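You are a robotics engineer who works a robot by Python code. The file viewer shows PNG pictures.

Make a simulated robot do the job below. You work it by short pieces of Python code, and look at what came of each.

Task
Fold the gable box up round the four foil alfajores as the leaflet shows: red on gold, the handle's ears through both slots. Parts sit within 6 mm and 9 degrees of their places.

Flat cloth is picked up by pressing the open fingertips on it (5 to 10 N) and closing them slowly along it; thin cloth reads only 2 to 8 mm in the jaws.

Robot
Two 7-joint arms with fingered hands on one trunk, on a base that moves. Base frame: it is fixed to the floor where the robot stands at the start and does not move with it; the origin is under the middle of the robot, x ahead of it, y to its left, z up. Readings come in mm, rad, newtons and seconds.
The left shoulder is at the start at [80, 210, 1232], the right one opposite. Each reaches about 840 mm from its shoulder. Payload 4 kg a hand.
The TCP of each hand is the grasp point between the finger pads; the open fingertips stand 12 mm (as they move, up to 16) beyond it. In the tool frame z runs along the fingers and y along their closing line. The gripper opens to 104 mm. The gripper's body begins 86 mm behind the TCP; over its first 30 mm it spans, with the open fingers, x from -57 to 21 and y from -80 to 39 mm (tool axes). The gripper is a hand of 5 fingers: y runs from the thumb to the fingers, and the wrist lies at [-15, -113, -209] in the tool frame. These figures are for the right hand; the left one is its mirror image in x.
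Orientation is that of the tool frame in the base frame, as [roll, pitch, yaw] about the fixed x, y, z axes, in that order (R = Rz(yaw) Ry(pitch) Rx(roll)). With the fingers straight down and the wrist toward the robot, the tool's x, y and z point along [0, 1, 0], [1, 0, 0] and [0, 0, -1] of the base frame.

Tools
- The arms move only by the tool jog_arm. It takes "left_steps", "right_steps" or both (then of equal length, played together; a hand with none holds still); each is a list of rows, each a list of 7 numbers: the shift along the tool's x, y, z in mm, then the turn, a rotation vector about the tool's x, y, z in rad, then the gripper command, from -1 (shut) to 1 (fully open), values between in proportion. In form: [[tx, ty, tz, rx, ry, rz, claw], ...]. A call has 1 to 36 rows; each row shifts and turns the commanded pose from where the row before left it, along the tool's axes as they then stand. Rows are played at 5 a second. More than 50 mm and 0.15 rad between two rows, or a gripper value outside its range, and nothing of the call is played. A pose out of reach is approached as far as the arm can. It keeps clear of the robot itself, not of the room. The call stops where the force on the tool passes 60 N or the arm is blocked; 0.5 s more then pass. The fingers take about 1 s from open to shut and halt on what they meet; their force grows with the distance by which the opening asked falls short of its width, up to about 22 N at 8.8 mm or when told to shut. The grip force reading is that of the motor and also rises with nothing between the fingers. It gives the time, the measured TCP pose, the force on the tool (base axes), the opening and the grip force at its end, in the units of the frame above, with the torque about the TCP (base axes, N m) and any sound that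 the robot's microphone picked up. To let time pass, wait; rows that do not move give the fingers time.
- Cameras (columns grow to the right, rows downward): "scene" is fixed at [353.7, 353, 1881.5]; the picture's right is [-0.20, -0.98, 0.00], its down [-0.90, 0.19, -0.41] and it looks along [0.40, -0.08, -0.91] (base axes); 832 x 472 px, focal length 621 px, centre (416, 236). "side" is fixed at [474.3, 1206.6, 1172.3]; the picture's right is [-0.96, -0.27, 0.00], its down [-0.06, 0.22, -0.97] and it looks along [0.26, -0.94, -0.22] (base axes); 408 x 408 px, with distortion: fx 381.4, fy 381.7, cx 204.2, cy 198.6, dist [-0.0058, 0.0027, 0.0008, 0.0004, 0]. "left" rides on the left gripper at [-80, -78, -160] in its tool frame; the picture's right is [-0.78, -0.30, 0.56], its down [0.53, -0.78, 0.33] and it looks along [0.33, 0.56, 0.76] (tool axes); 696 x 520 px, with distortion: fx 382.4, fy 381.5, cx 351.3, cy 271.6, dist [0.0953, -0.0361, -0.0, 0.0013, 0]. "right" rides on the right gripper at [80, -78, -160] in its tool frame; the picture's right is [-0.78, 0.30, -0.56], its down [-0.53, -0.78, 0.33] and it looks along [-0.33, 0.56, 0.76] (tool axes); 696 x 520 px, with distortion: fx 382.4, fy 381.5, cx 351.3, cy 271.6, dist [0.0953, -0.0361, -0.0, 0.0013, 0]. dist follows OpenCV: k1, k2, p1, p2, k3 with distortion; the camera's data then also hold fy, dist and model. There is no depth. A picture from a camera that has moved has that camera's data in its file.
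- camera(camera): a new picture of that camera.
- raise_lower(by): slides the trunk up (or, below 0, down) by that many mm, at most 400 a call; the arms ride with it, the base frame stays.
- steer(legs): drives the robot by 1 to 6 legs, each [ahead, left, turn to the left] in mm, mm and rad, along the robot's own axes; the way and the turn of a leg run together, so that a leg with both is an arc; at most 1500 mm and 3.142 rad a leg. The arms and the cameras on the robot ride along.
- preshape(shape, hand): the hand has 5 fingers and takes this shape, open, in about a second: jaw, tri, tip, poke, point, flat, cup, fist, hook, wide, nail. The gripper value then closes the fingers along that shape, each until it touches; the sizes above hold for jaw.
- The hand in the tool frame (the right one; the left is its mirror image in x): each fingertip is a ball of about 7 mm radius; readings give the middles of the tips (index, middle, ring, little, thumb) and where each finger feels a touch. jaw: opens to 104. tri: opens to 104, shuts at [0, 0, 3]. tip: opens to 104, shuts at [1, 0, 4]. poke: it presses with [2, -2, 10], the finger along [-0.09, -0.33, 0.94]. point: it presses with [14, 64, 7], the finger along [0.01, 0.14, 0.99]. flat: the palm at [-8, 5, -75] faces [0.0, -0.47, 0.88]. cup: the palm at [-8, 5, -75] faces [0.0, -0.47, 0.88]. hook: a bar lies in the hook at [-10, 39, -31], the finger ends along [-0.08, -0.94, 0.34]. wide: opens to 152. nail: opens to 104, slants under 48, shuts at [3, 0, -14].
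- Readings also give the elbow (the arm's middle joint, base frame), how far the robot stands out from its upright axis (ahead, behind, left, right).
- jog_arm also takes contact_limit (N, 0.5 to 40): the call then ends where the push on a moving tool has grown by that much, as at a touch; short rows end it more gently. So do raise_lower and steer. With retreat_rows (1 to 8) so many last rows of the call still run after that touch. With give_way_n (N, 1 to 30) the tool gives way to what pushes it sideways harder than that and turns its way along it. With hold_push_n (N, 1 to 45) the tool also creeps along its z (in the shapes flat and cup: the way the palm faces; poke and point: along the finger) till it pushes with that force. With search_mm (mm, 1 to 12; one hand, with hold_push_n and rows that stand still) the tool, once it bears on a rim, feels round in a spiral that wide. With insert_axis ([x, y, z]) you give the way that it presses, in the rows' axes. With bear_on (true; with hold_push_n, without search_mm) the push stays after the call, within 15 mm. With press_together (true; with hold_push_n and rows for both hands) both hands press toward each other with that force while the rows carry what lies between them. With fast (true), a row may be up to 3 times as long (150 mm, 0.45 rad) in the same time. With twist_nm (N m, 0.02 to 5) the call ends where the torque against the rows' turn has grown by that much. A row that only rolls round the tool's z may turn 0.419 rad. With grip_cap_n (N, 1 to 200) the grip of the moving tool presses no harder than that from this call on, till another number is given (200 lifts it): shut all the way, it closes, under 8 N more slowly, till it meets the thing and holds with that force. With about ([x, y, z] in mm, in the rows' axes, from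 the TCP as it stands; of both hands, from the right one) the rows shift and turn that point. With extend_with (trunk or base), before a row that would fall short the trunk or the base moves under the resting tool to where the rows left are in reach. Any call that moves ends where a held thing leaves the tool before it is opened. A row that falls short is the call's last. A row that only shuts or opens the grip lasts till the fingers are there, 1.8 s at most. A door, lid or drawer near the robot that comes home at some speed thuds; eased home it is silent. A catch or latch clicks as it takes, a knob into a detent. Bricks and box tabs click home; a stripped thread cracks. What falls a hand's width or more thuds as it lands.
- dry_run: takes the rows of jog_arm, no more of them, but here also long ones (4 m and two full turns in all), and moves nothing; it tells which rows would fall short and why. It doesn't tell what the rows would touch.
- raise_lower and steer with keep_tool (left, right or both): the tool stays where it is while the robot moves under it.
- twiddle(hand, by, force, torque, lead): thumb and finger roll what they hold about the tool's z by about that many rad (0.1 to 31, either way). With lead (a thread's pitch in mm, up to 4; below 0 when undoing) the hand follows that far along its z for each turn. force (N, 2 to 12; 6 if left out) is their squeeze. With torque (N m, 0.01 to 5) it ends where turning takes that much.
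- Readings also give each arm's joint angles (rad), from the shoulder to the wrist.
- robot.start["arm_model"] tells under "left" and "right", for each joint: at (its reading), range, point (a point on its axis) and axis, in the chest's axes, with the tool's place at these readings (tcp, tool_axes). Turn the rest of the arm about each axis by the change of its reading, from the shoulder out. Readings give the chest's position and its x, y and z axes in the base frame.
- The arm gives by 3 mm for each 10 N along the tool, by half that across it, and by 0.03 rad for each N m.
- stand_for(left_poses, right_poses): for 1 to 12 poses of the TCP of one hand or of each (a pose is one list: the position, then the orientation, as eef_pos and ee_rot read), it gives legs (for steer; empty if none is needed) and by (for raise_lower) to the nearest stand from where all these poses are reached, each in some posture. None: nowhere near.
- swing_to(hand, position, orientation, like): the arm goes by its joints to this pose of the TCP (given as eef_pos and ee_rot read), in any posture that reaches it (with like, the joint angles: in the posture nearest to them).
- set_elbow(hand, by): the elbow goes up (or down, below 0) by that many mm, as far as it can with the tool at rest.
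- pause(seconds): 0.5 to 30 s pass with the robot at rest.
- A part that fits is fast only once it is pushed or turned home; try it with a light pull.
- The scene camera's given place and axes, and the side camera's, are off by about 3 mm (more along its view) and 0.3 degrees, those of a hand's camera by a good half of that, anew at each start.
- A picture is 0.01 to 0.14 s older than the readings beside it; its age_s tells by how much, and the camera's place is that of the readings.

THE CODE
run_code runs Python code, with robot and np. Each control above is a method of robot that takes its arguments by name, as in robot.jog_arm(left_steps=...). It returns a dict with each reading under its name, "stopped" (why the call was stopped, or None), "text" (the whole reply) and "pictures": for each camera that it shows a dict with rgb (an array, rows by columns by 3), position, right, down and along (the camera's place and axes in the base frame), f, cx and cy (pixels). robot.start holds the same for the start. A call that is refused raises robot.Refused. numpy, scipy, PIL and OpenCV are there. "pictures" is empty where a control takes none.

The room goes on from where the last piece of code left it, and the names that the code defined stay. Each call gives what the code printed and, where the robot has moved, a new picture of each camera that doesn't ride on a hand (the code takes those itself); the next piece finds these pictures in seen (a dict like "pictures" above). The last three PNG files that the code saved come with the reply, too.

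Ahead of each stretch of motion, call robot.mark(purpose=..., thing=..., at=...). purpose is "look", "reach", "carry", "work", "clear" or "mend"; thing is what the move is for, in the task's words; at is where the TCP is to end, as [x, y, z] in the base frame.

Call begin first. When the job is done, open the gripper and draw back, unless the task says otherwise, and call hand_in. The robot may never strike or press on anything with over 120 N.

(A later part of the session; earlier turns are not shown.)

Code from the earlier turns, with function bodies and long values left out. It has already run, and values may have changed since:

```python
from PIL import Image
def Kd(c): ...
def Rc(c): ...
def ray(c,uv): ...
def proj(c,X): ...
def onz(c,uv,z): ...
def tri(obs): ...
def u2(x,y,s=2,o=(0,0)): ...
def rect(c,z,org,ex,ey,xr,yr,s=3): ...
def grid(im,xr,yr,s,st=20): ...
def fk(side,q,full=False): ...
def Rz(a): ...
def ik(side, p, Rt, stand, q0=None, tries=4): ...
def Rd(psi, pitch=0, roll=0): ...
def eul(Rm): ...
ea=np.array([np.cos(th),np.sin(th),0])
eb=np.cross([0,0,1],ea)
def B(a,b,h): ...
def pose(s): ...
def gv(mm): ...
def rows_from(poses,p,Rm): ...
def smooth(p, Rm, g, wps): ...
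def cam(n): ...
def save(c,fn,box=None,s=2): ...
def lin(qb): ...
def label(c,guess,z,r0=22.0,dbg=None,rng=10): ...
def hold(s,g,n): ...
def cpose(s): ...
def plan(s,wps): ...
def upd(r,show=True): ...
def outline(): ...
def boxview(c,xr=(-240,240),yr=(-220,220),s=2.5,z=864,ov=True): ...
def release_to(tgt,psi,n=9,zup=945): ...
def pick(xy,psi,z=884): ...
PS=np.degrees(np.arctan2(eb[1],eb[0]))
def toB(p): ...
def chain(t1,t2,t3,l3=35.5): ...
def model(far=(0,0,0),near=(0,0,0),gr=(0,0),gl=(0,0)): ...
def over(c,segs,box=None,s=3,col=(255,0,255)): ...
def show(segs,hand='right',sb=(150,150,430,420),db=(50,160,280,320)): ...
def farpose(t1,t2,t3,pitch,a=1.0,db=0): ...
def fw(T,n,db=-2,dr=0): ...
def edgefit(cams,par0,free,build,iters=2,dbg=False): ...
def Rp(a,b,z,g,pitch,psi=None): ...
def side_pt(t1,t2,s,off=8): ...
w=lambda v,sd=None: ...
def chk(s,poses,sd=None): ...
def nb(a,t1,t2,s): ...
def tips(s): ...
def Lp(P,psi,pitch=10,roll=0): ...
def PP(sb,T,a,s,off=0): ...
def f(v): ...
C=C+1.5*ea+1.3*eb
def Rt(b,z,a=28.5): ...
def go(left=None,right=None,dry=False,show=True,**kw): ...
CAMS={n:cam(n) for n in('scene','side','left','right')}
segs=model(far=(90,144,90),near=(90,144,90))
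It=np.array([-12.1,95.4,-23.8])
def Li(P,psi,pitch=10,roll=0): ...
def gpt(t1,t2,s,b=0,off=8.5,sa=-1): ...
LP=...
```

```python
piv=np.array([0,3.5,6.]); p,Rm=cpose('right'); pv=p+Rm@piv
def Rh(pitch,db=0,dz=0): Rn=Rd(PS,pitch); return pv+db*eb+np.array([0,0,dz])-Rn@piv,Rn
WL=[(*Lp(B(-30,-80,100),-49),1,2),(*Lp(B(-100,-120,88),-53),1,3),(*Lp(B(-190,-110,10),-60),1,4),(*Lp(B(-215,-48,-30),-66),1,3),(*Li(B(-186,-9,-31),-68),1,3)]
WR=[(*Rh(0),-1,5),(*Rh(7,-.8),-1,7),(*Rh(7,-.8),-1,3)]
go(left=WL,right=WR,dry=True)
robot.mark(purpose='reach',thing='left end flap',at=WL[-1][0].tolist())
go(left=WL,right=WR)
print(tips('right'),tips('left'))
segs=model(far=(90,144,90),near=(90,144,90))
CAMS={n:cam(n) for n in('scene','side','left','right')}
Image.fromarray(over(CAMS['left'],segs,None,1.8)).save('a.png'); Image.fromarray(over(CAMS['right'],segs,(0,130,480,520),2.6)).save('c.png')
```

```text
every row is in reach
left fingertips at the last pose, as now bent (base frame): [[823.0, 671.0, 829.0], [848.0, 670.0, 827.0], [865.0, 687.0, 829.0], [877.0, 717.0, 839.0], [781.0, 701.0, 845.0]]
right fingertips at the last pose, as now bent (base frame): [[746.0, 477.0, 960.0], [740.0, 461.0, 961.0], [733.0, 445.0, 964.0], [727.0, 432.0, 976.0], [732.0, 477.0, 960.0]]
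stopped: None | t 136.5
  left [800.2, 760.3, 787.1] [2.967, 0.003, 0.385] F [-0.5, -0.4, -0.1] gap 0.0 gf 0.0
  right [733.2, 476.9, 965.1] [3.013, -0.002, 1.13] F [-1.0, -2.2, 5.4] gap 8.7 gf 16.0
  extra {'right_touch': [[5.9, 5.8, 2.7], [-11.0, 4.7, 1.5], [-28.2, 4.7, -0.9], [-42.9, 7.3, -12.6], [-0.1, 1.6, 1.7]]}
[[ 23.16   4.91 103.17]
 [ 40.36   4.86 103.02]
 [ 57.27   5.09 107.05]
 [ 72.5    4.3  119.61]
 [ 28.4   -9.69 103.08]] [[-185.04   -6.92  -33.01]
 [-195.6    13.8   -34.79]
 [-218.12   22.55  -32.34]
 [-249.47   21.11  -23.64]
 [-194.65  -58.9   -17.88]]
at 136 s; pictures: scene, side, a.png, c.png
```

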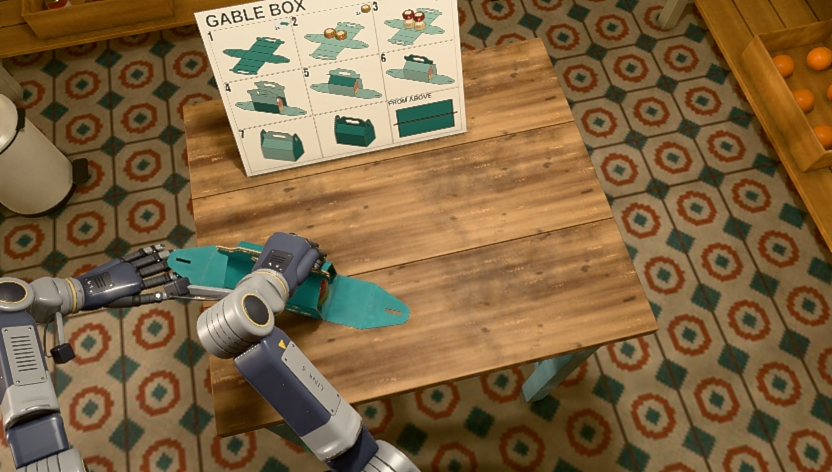

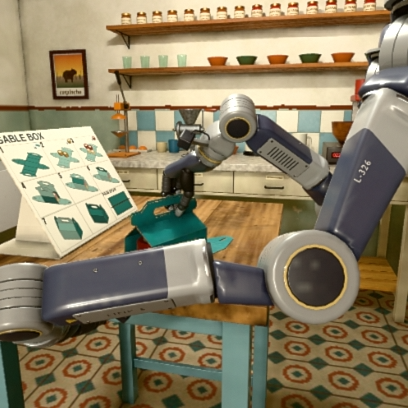

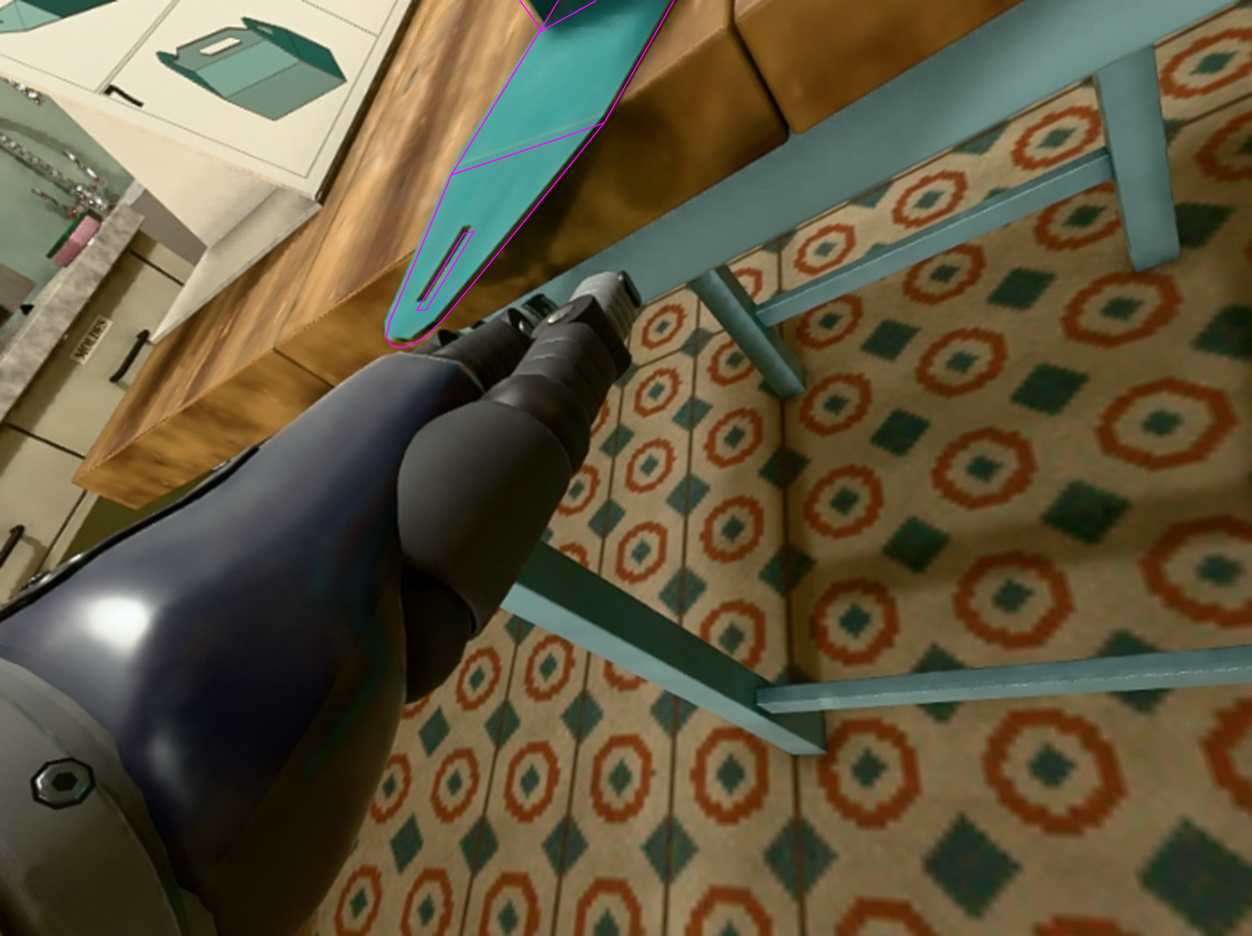

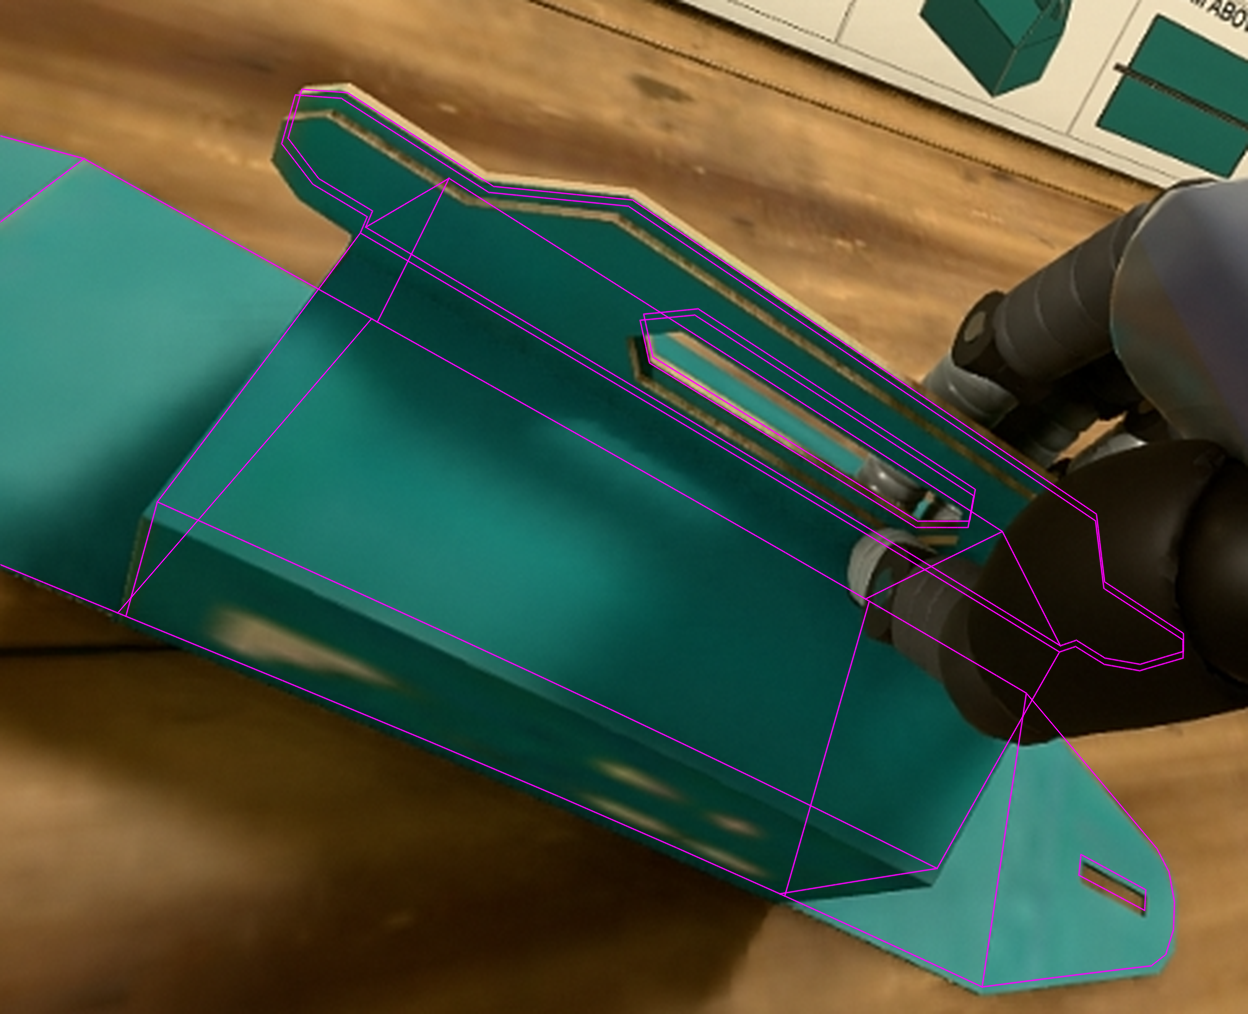

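```python
C=C-1.2*eb
WL=[(*Li(B(-186,-9,-5),-69),1,3),(*Li(gpt(15,18,102,-9),-71),1,3),(*Li(gpt(35,42,94,-6),-76),1,4),(*Li(gpt(55,64,88,-3),-81),1,4),(*Li(gpt(70,79,86,-2),-85),1,4)]
robot.mark(purpose='work',thing='left end flap, fold up',at=WL[-1][0].tolist())
go(left=WL)
print(tips('left'))
segs=model(far=(90,144,90),near=(90,144,90),gl=(70,79))
CAMS={n:cam(n) for n in('scene','side','left','right')}
Image.fromarray(over(CAMS['left'],segs,(150,0,550,300),3)).save('a.png'); Image.fromarray(over(CAMS['right'],segs,(0,100,300,400),4)).save('c.png'); Image.fromarray(over(CAMS['scene'],segs,(170,215,350,330),7)).save('b.png')
```

```text
stopped: None | t 140.5
  left [800.4, 696.0, 899.8] [2.969, 0.003, 0.088] F [0.3, -0.6, -1.4] gap 95.7 gf 0.0
  right [733.0, 477.2, 964.8] [3.013, -0.001, 1.132] F [-0.3, -0.4, 6.6] gap 8.0 gf 15.8
  extra {'left_touch': [[-16.3, 104.0, -22.8], None, None, None, None], 'right_touch': [[4.7, 4.6, 1.6], [-10.9, 4.2, 1.0], [-27.3, 4.1, -2.3], [-43.2, 7.4, -12.8], [0.4, 1.4, 3.3]]}
[[-114.12   -1.3    79.56]
 [-116.58   21.72   77.71]
 [-135.54   36.69   80.18]
 [-165.93   44.49   88.92]
 [-136.91  -48.05   94.73]]
at 140 s; pictures: scene, side, a.png, c.png, b.png
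```

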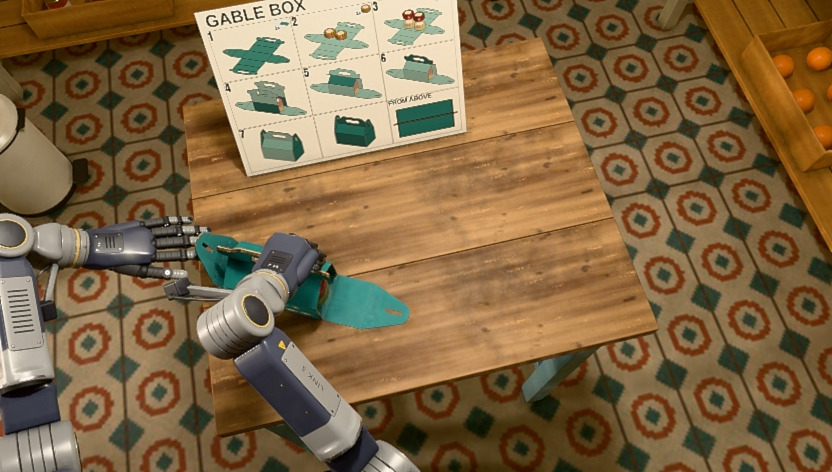

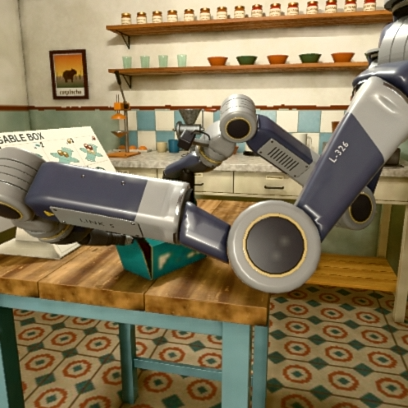

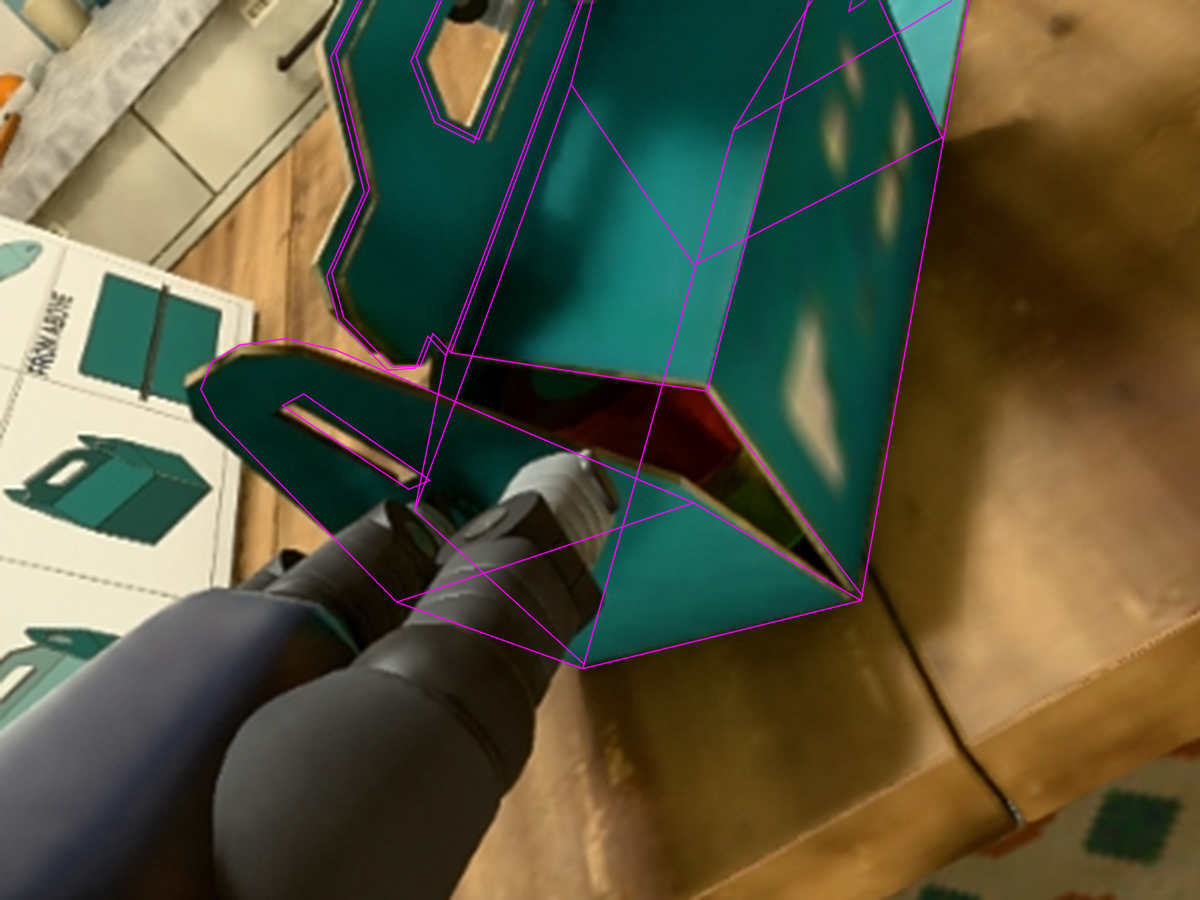

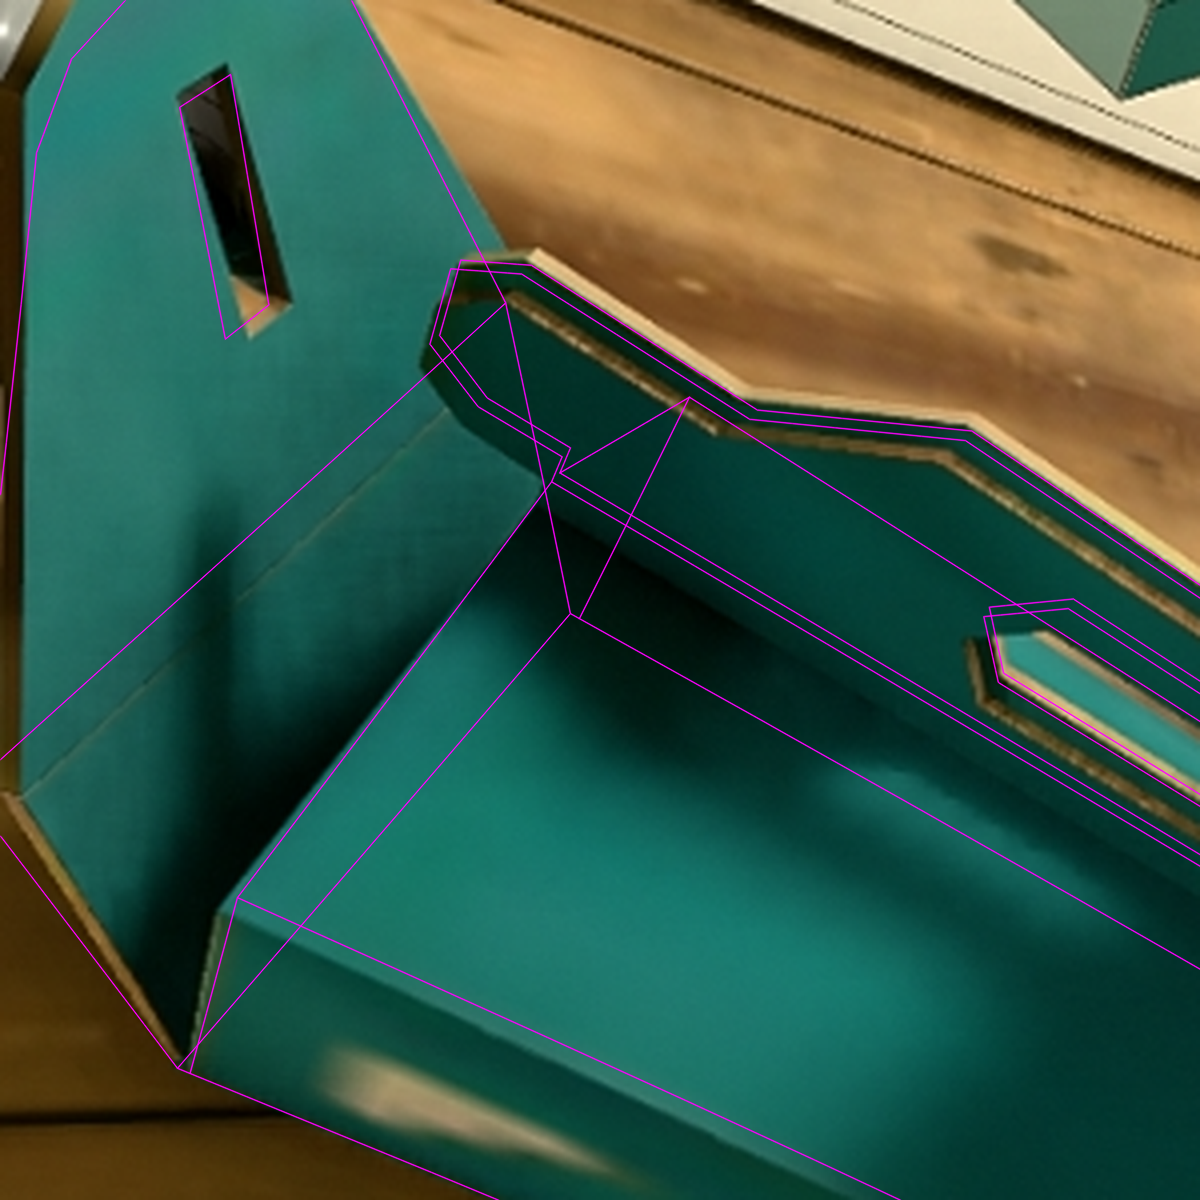

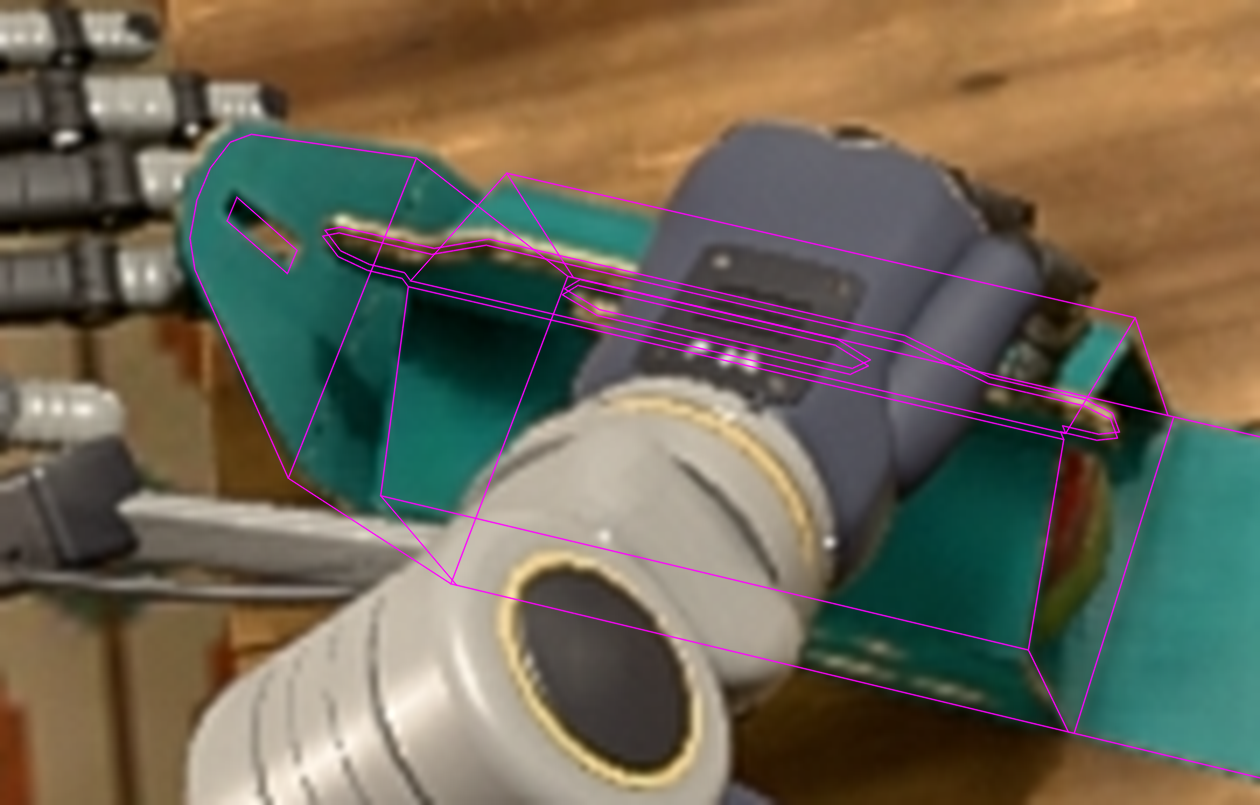

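```python
save(CAMS['left'],'a.png',(200,50,330,180),9); save(CAMS['right'],'b.png',(30,105,160,235),9); save(CAMS['scene'],'c.png',(190,228,250,268),18)
for n in CAMS: print(n,toB(CAMS[n]['position']))
```

```text
scene [ 303.9  -294.22 1021.  ]
side [-518.92 -551.42  311.8 ]
left [-247.11 -158.44  186.2 ]
right [ -51.15 -103.92  254.2 ]
at 140 s; pictures: a.png, b.png, c.png
```

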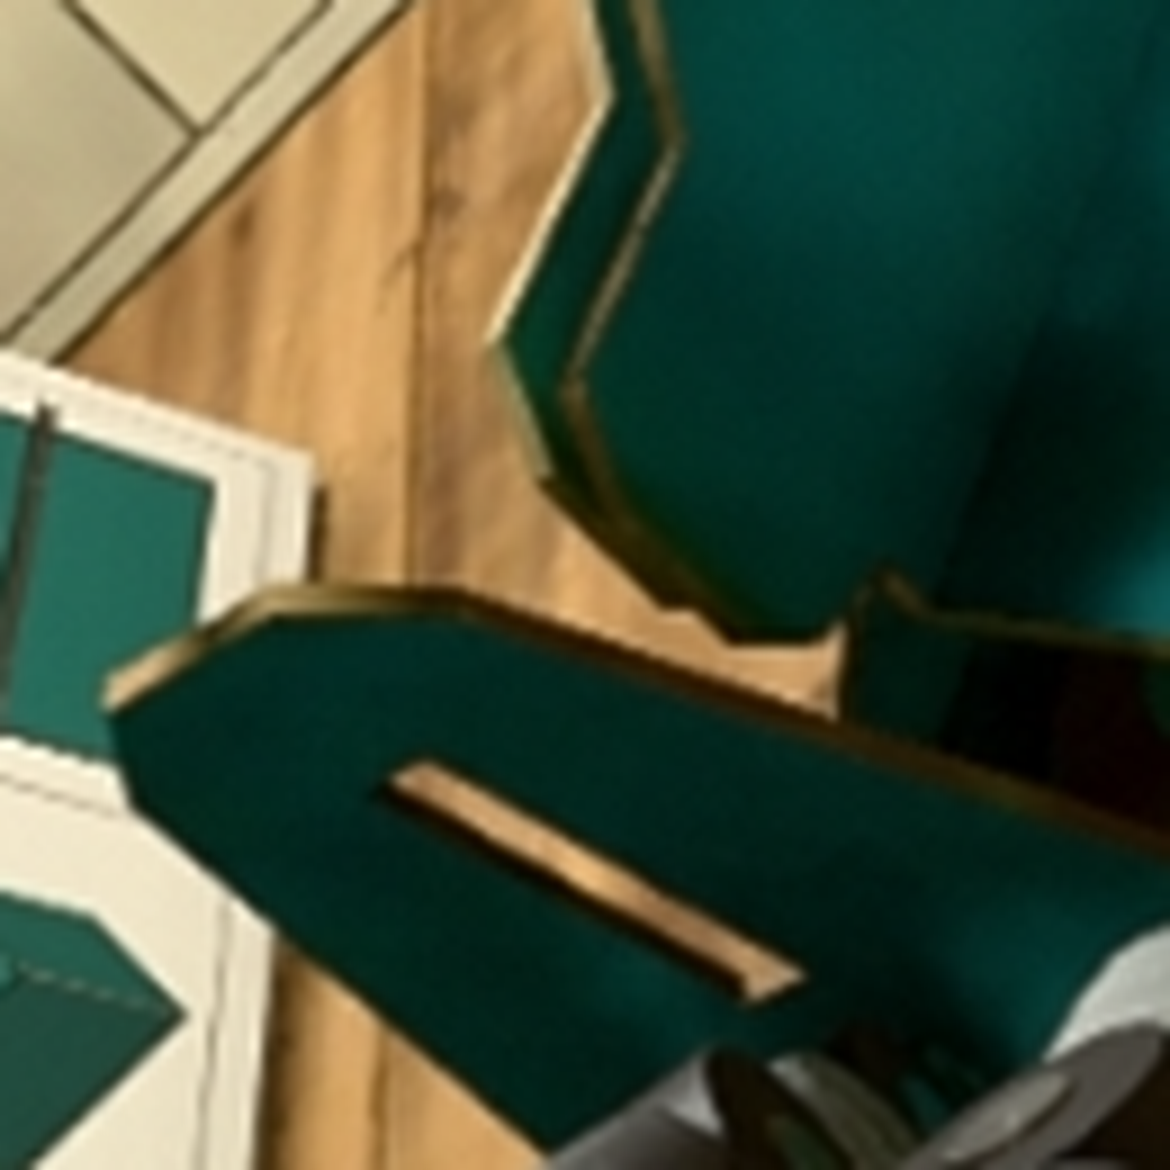

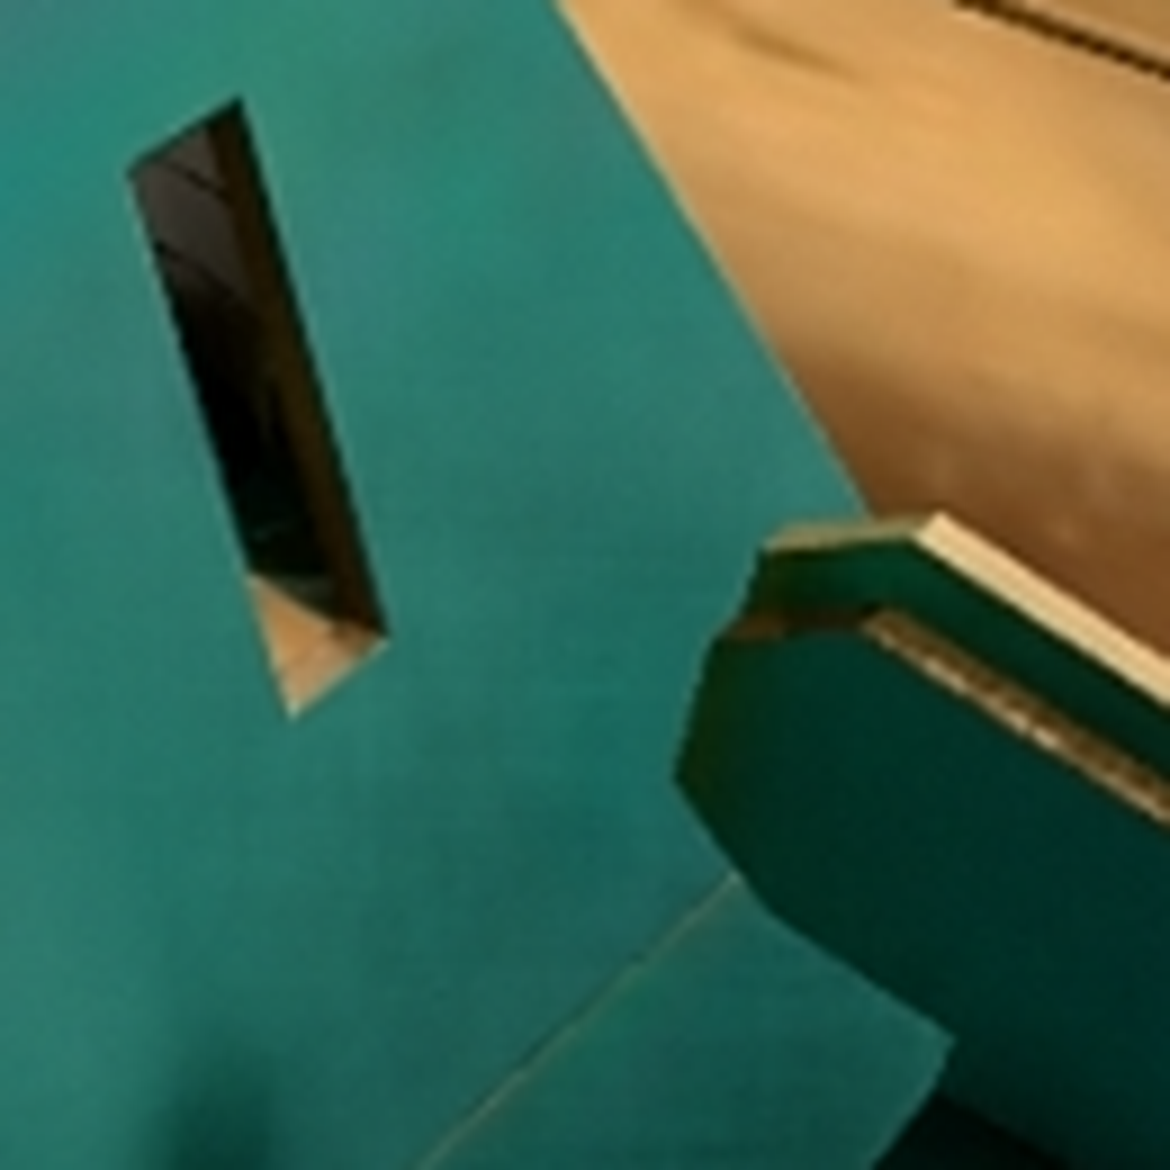

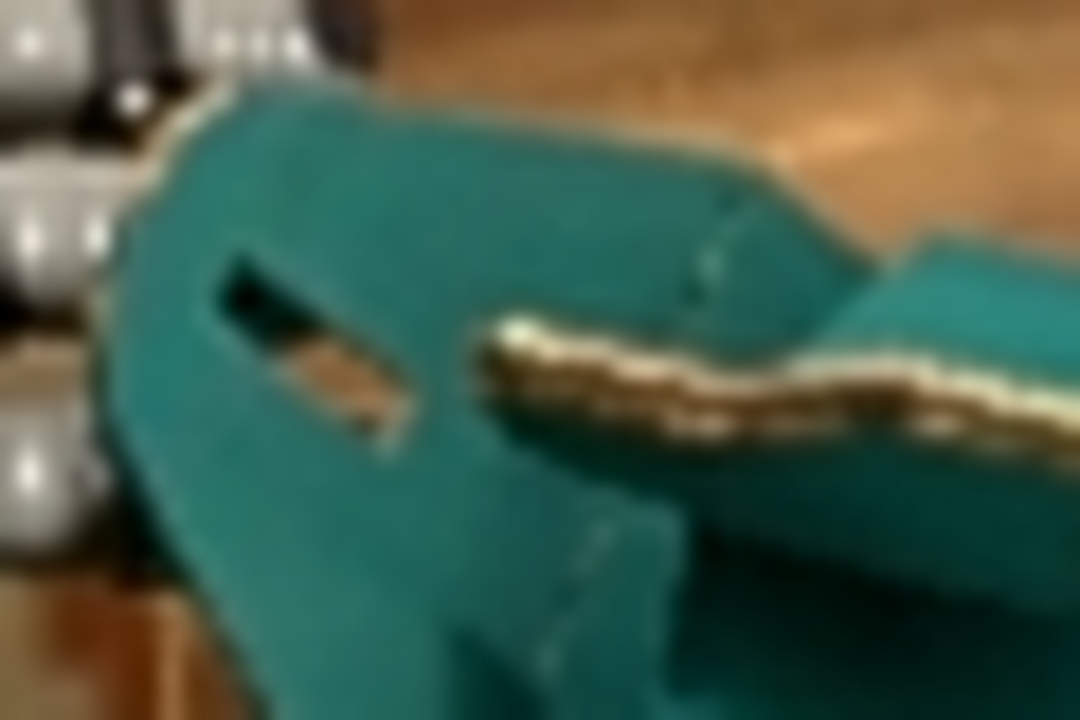

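```python
def T2(l,r): X,e=tri([(CAMS['left'],u2(*l,9,(200,50))),(CAMS['right'],u2(*r,9,(30,105)))]); return toB(X),e
for k,l,r in [('far top in',(503,345),(915,538)),('far top out',(488,340),(938,513)),('far tip top in',(555,472),(765,550)),('near top out',(582,390),(865,630)),('near top in',(566,383),(885,607)),('near tip top',(632,515),(715,640)),('near tip bot',(742,632),(675,775)),('near bot',(818,632),(772,915)),('root',(885,570),(955,1040)),('slot top far',(388,778),(240,97)),('slot bot far',(748,982),(388,640)),('slot top near',(442,745),(128,173)),('slot bot near',(820,960),(293,718))]:
    v,e=T2(l,r); print(k,v,e,'radius',round(float(np.hypot(v[0]+80,v[2]-1)),1))
```

```text
far top in [-87.21  -0.26 126.17] [0.4, 0.4] radius 125.4
far top out [-87.02   0.72 126.84] [0.2, 0.2] radius 126.0
far tip top in [-91.92  -0.72 120.73] [0.3, 0.3] radius 120.3
near top out [-87.17  -2.28 121.84] [0.4, 0.4] radius 121.1
near top in [-87.01  -1.47 122.62] [0.2, 0.2] radius 121.8
near tip top [-91.94  -2.8  116.47] [0.3, 0.3] radius 116.1
near tip bot [-92.02  -2.92 107.19] [0.5, 0.5] radius 106.9
near bot [-87.01  -3.   102.29] [0.8, 0.8] radius 101.5
root [-78.68  -2.51  99.65] [0.4, 0.4] radius 98.7
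slot top far [-114.56    3.62  120.99] [0.1, 0.1] radius 124.9
slot bot far [-106.75    3.72   94.81] [0.4, 0.4] radius 97.5
slot top near [-114.61   -2.14  121.07] [0.2, 0.2] radius 125.0
slot bot near [-106.72   -2.19   94.28] [0.2, 0.2] radius 97.0
at 140 s; pictures: none, as the robot has not moved
```

```python
robot.mark(purpose='work',thing='left slot onto the ears',at=Li(gpt(81,81,86,-1),-87)[0].tolist())
go(left=[(*Li(gpt(75,78,86,-2),-86),1,3),(*Li(gpt(79.5,81,86,-2),-87),1,3)],right=[(*Rh(7,0.2,-2.2),-1,3),(*Rh(7,1.1,-4.3),-1,3)])
print(tips('left')[0],tips('right'))
CAMS={n:cam(n) for n in('scene','side','left','right')}
save(CAMS['left'],'a.png',(210,70,340,200),9); save(CAMS['right'],'b.png',(50,115,180,245),9)
```

```text
stopped: None | t 142.0
  left [799.6, 685.5, 903.8] [2.963, 0.003, 0.051] F [0.6, 1.2, 0.2] gap 0.0 gf 0.1
  right [735.9, 475.7, 961.1] [3.012, -0.003, 1.131] F [-0.2, 0.8, 7.3] gap 8.0 gf 16.0
  extra {'left_touch': [[-15.3, 105.1, -24.6], None, None, None, None], 'right_touch': [[5.5, 4.5, 2.5], [-11.9, 5.6, 5.7], [-27.2, 4.8, -2.1], [-42.7, 5.9, -12.7], [0.8, 1.0, 2.7]]}
[-102.58   -1.53   85.87] [[ 23.88   7.98  98.94]
 [ 40.28   9.03  99.02]
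 [ 56.09   8.79 102.77]
 [ 72.32   9.52 113.8 ]
 [ 28.33  -5.54  99.08]]
at 142 s; pictures: scene, side, a.png, b.png
```

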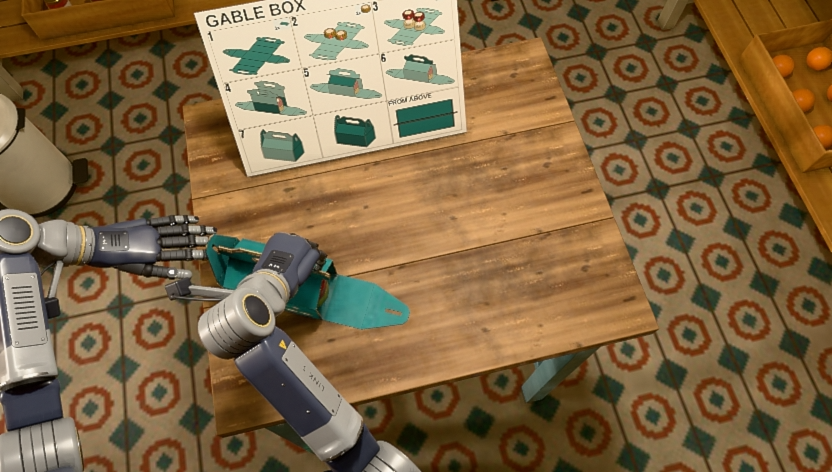

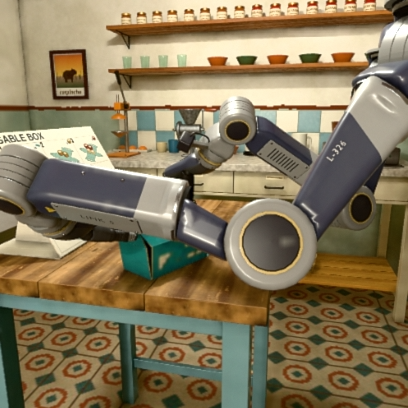

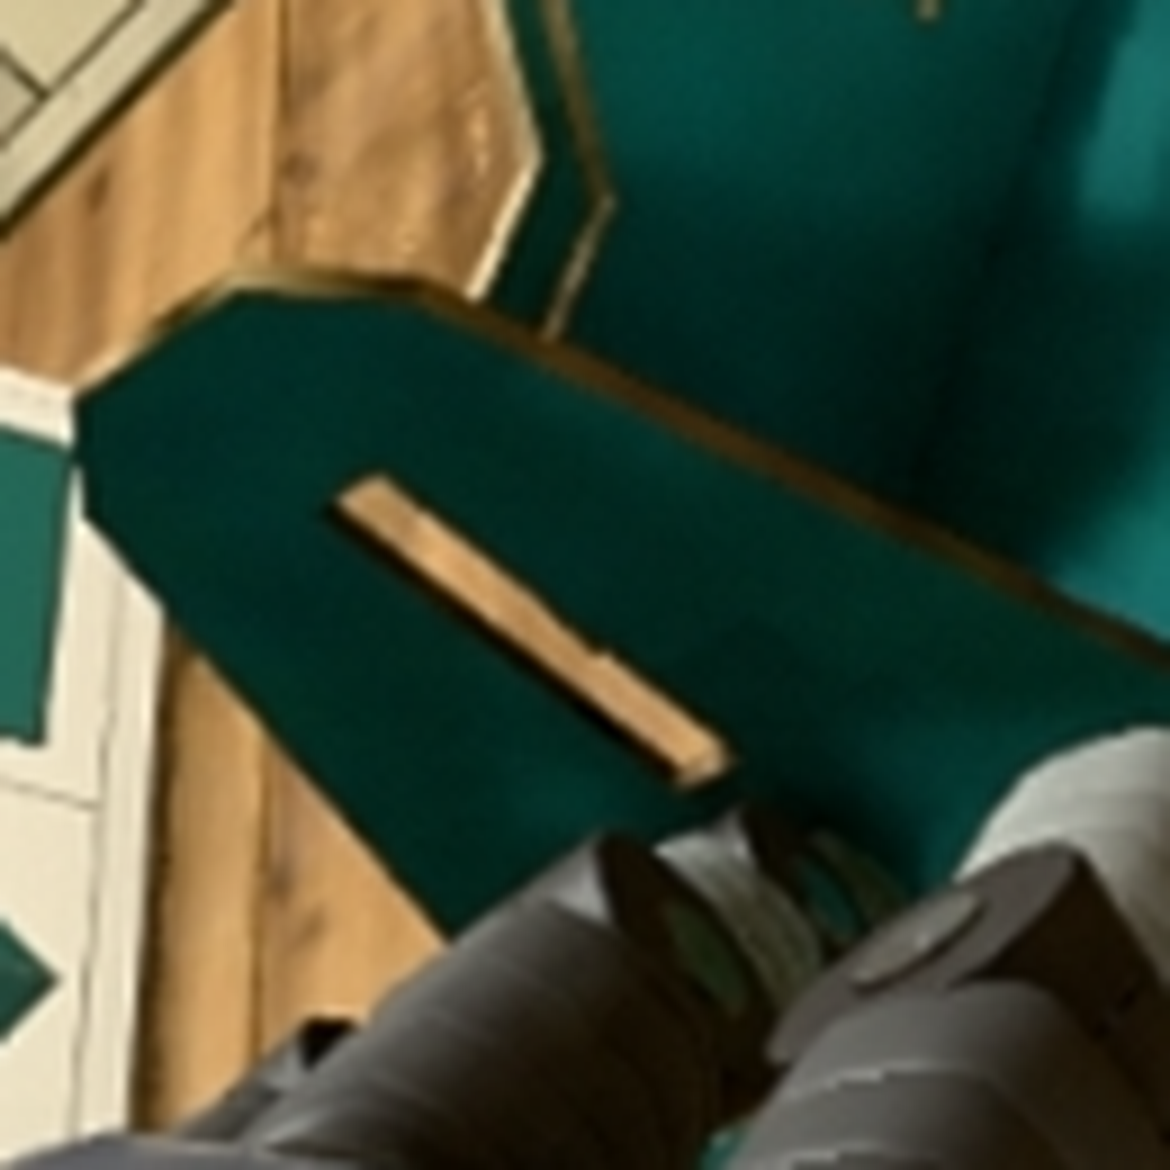

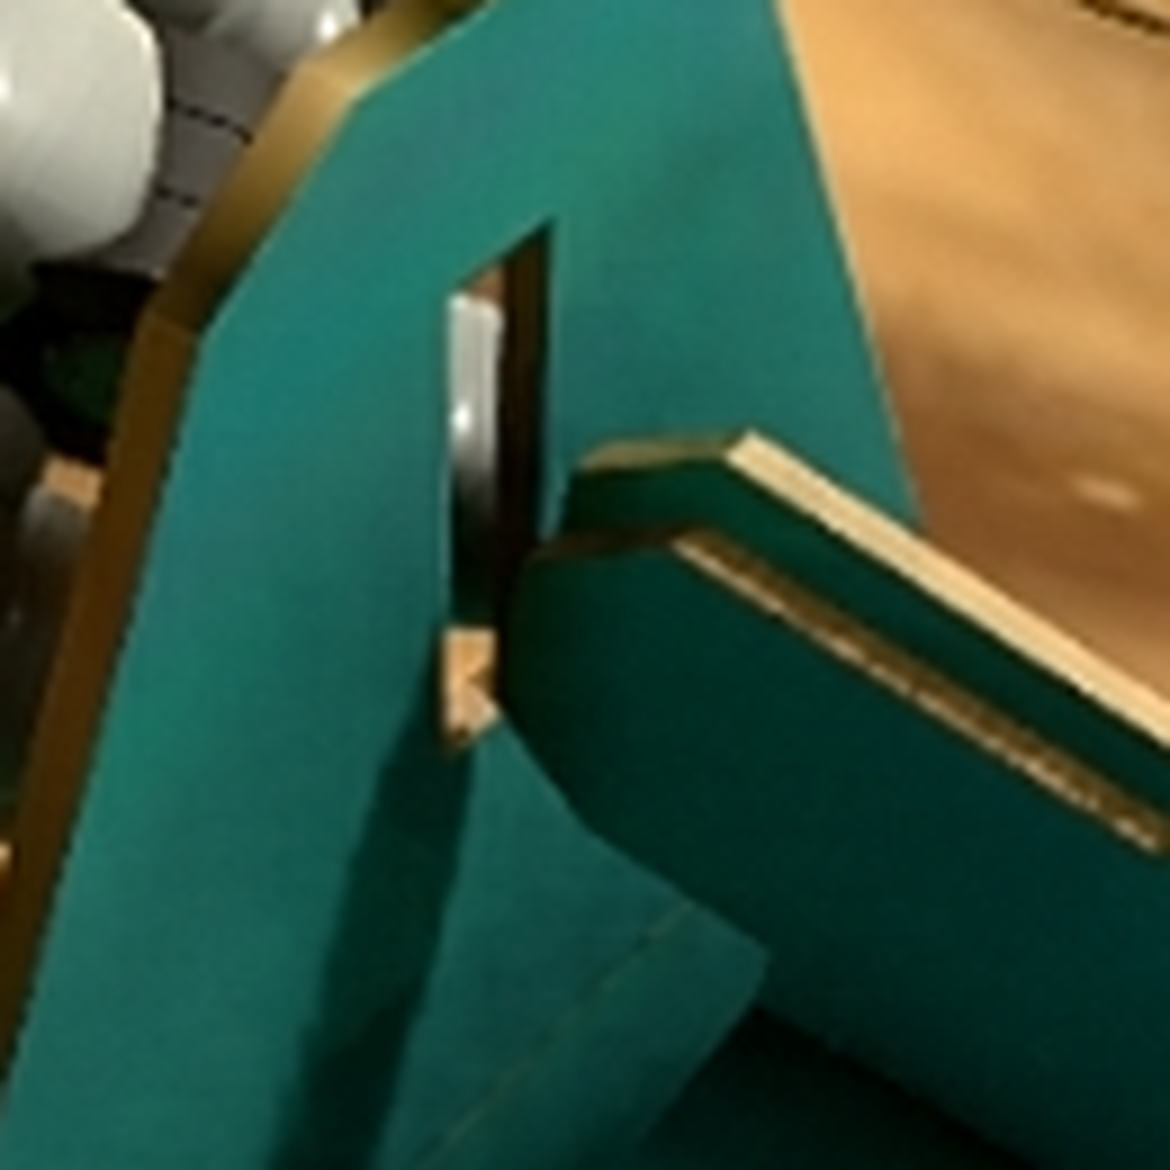

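```python
def T2(l,r,ol=(210,70),orr=(50,115)): X,e=tri([(CAMS['left'],u2(*l,9,ol)),(CAMS['right'],u2(*r,9,orr))]); return toB(X),e
for k,l,r in [('slot top far',(335,500),(553,215)),('slot top near',(395,462),(450,292)),('slot bot near',(752,748),(442,755))]:
    v,e=T2(l,r); print(k,v,e,'radius',round(float(np.hypot(v[0]+80,v[2]-1)),1))
def on_a(c,uv,a):
    o,v=ray(c,uv); t=(a-toB(o)[0])/(v@ea); return toB(o+t*v)
def on_z(c,uv,z): return toB(onz(c,uv,C[2]+z))
def sh(c,uv,uv2): pass
Rr=CAMS['right']
# shoulder corners, seen by both
full=np.array(Rr['rgb']); 
for k,r,z in [('far top out',(752,430),123),('near top out',(672,545),118.3),('near tip bot',(497,705),103.5),('near bot',(590,830),98.5)]:
    print(k,on_z(Rr,u2(*r,9,(50,115)),z))
for k,l in [('far shoulder out',(527,160)),('near shoulder out',(615,205))]:
    print(k,on_a(CAMS['left'],u2(*l,9,(210,70)),-65))
save(Rr,'b.png',(120,150,300,260),6)
```

```text
slot top far [-96.06   2.97 124.95] [0.1, 0.1] radius 125.0
slot top near [-96.18  -2.98 125.05] [0.2, 0.2] radius 125.1
slot bot near [-92.69  -2.89  97.4 ] [0.2, 0.2] radius 97.2
far top out [-86.73   0.84 123.  ]
near top out [-86.94  -2.59 118.3 ]
near tip bot [-90.95  -3.49 103.5 ]
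near bot [-86.4   -3.24  98.5 ]
far shoulder out [-65.     2.11 122.8 ]
near shoulder out [-65.    -0.65 117.83]
at 142 s; pictures: b.png
```

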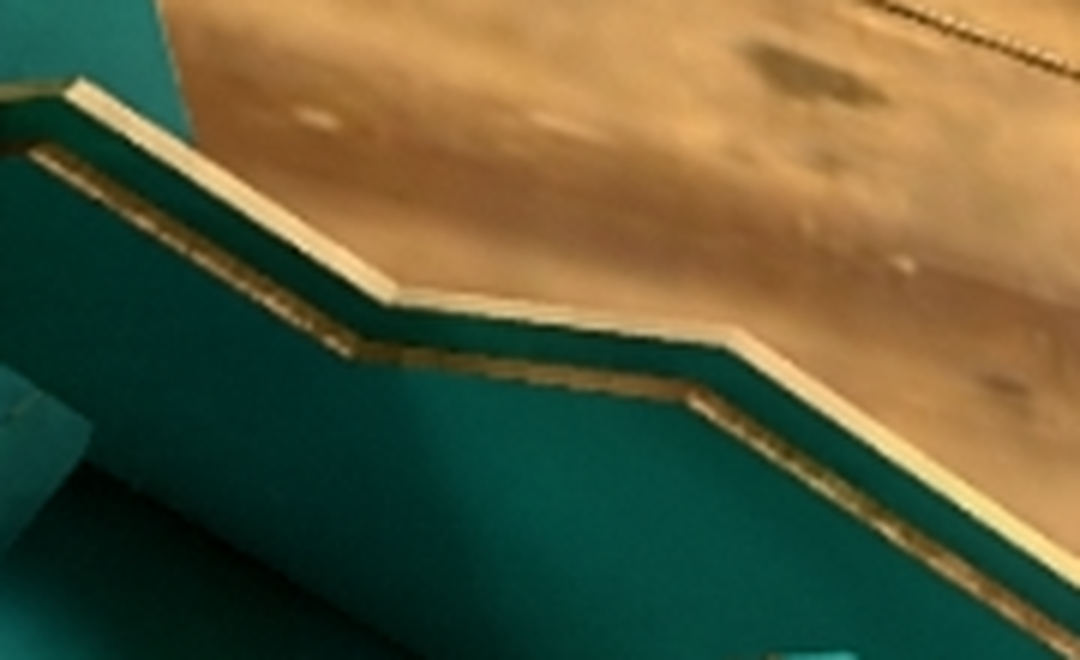

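```python
for k,l,r in [('far out',(527,160),(400,287)),('far in',(543,160),(390,305)),('near out',(615,205),(350,357)),('near in',(600,200),(360,340))]:
    X,e=tri([(CAMS['left'],u2(*l,9,(210,70))),(CAMS['right'],u2(*r,6,(120,150)))]); print(k,toB(X),e)
segs=model(far=(90,144,90),near=(90,144,90),gl=(82,82))
Image.fromarray(over(CAMS['scene'],segs,(190,215,420,340),5.5)).save('b.png')
```

```text
far out [-66.49   0.57 123.26] [0.2, 0.2]
far in [-66.41  -0.44 122.66] [0.4, 0.4]
near out [-66.71  -2.44 118.39] [0.3, 0.3]
near in [-66.73  -1.67 119.19] [0.1, 0.1]
at 142 s; pictures: b.png
```

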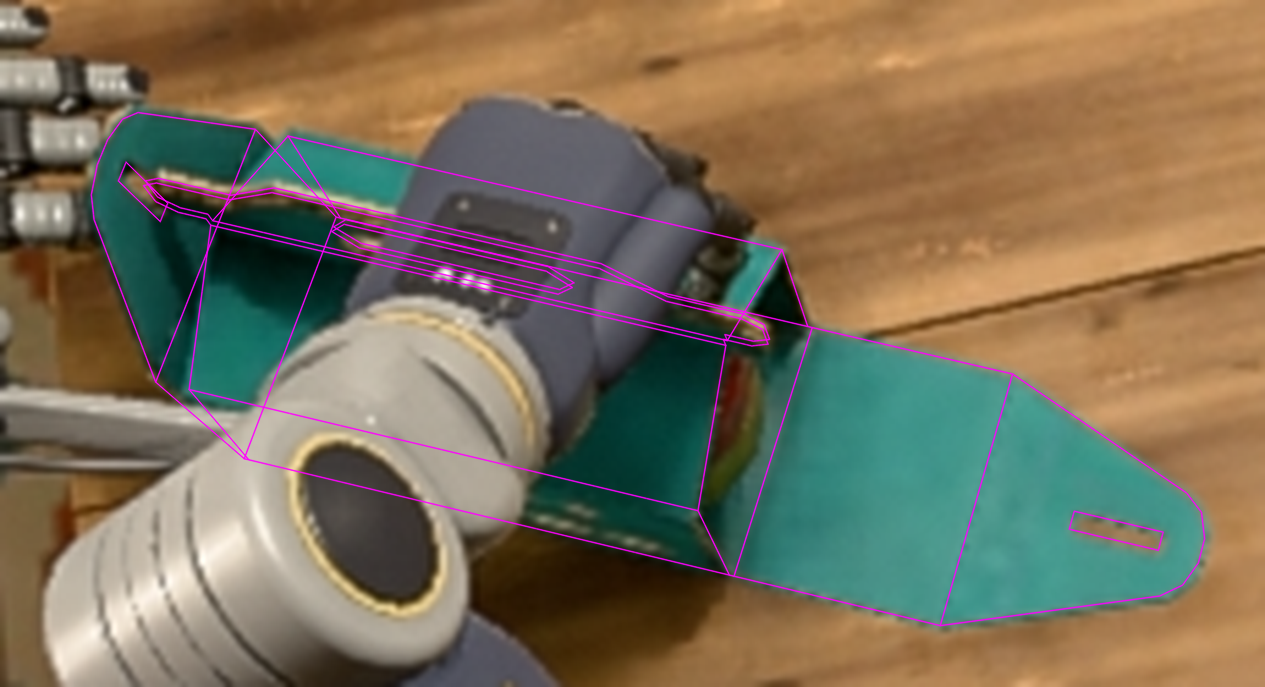

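```python
go(left=[(*Li(gpt(80,81,86,-2),-87),1,3),(*Li(gpt(85.5,85.5,86,-2),-87),1,4)],right=[(*Rh(7,2.5,-3.6),-1,2),(*Rh(7,2.5,-3.6),-1,5)],contact_limit=3)
print(tips('left')[0],tips('right')[[0,4]])
CAMS={n:cam(n) for n in('scene','side','left','right')}
save(CAMS['left'],'a.png',(210,70,340,200),9); save(CAMS['right'],'b.png',(50,115,180,245),9)
```

```text
stopped: None | t 144.1
  left [796.8, 678.5, 904.7] [2.962, 0.003, 0.053] F [0.1, 1.1, 0.6] gap 0.0 gf 0.1
  right [736.6, 476.1, 961.6] [3.014, -0.003, 1.132] F [-0.6, -1.1, 5.9] gap 8.0 gf 16.0
  extra {'left_touch': [[-15.7, 100.4, -20.8], [7.7, 114.6, -17.6], None, None, None], 'right_touch': [[6.2, 4.6, 2.4], [-12.8, 5.8, 5.5], [-29.0, 5.5, -1.7], [-43.7, 6.2, -12.7], [0.1, 1.3, 1.6]]}
[-97.41  -2.03  82.23] [[22.61  8.59 99.75]
 [28.07 -5.24 99.26]]
at 144 s; pictures: scene, side, a.png, b.png
```

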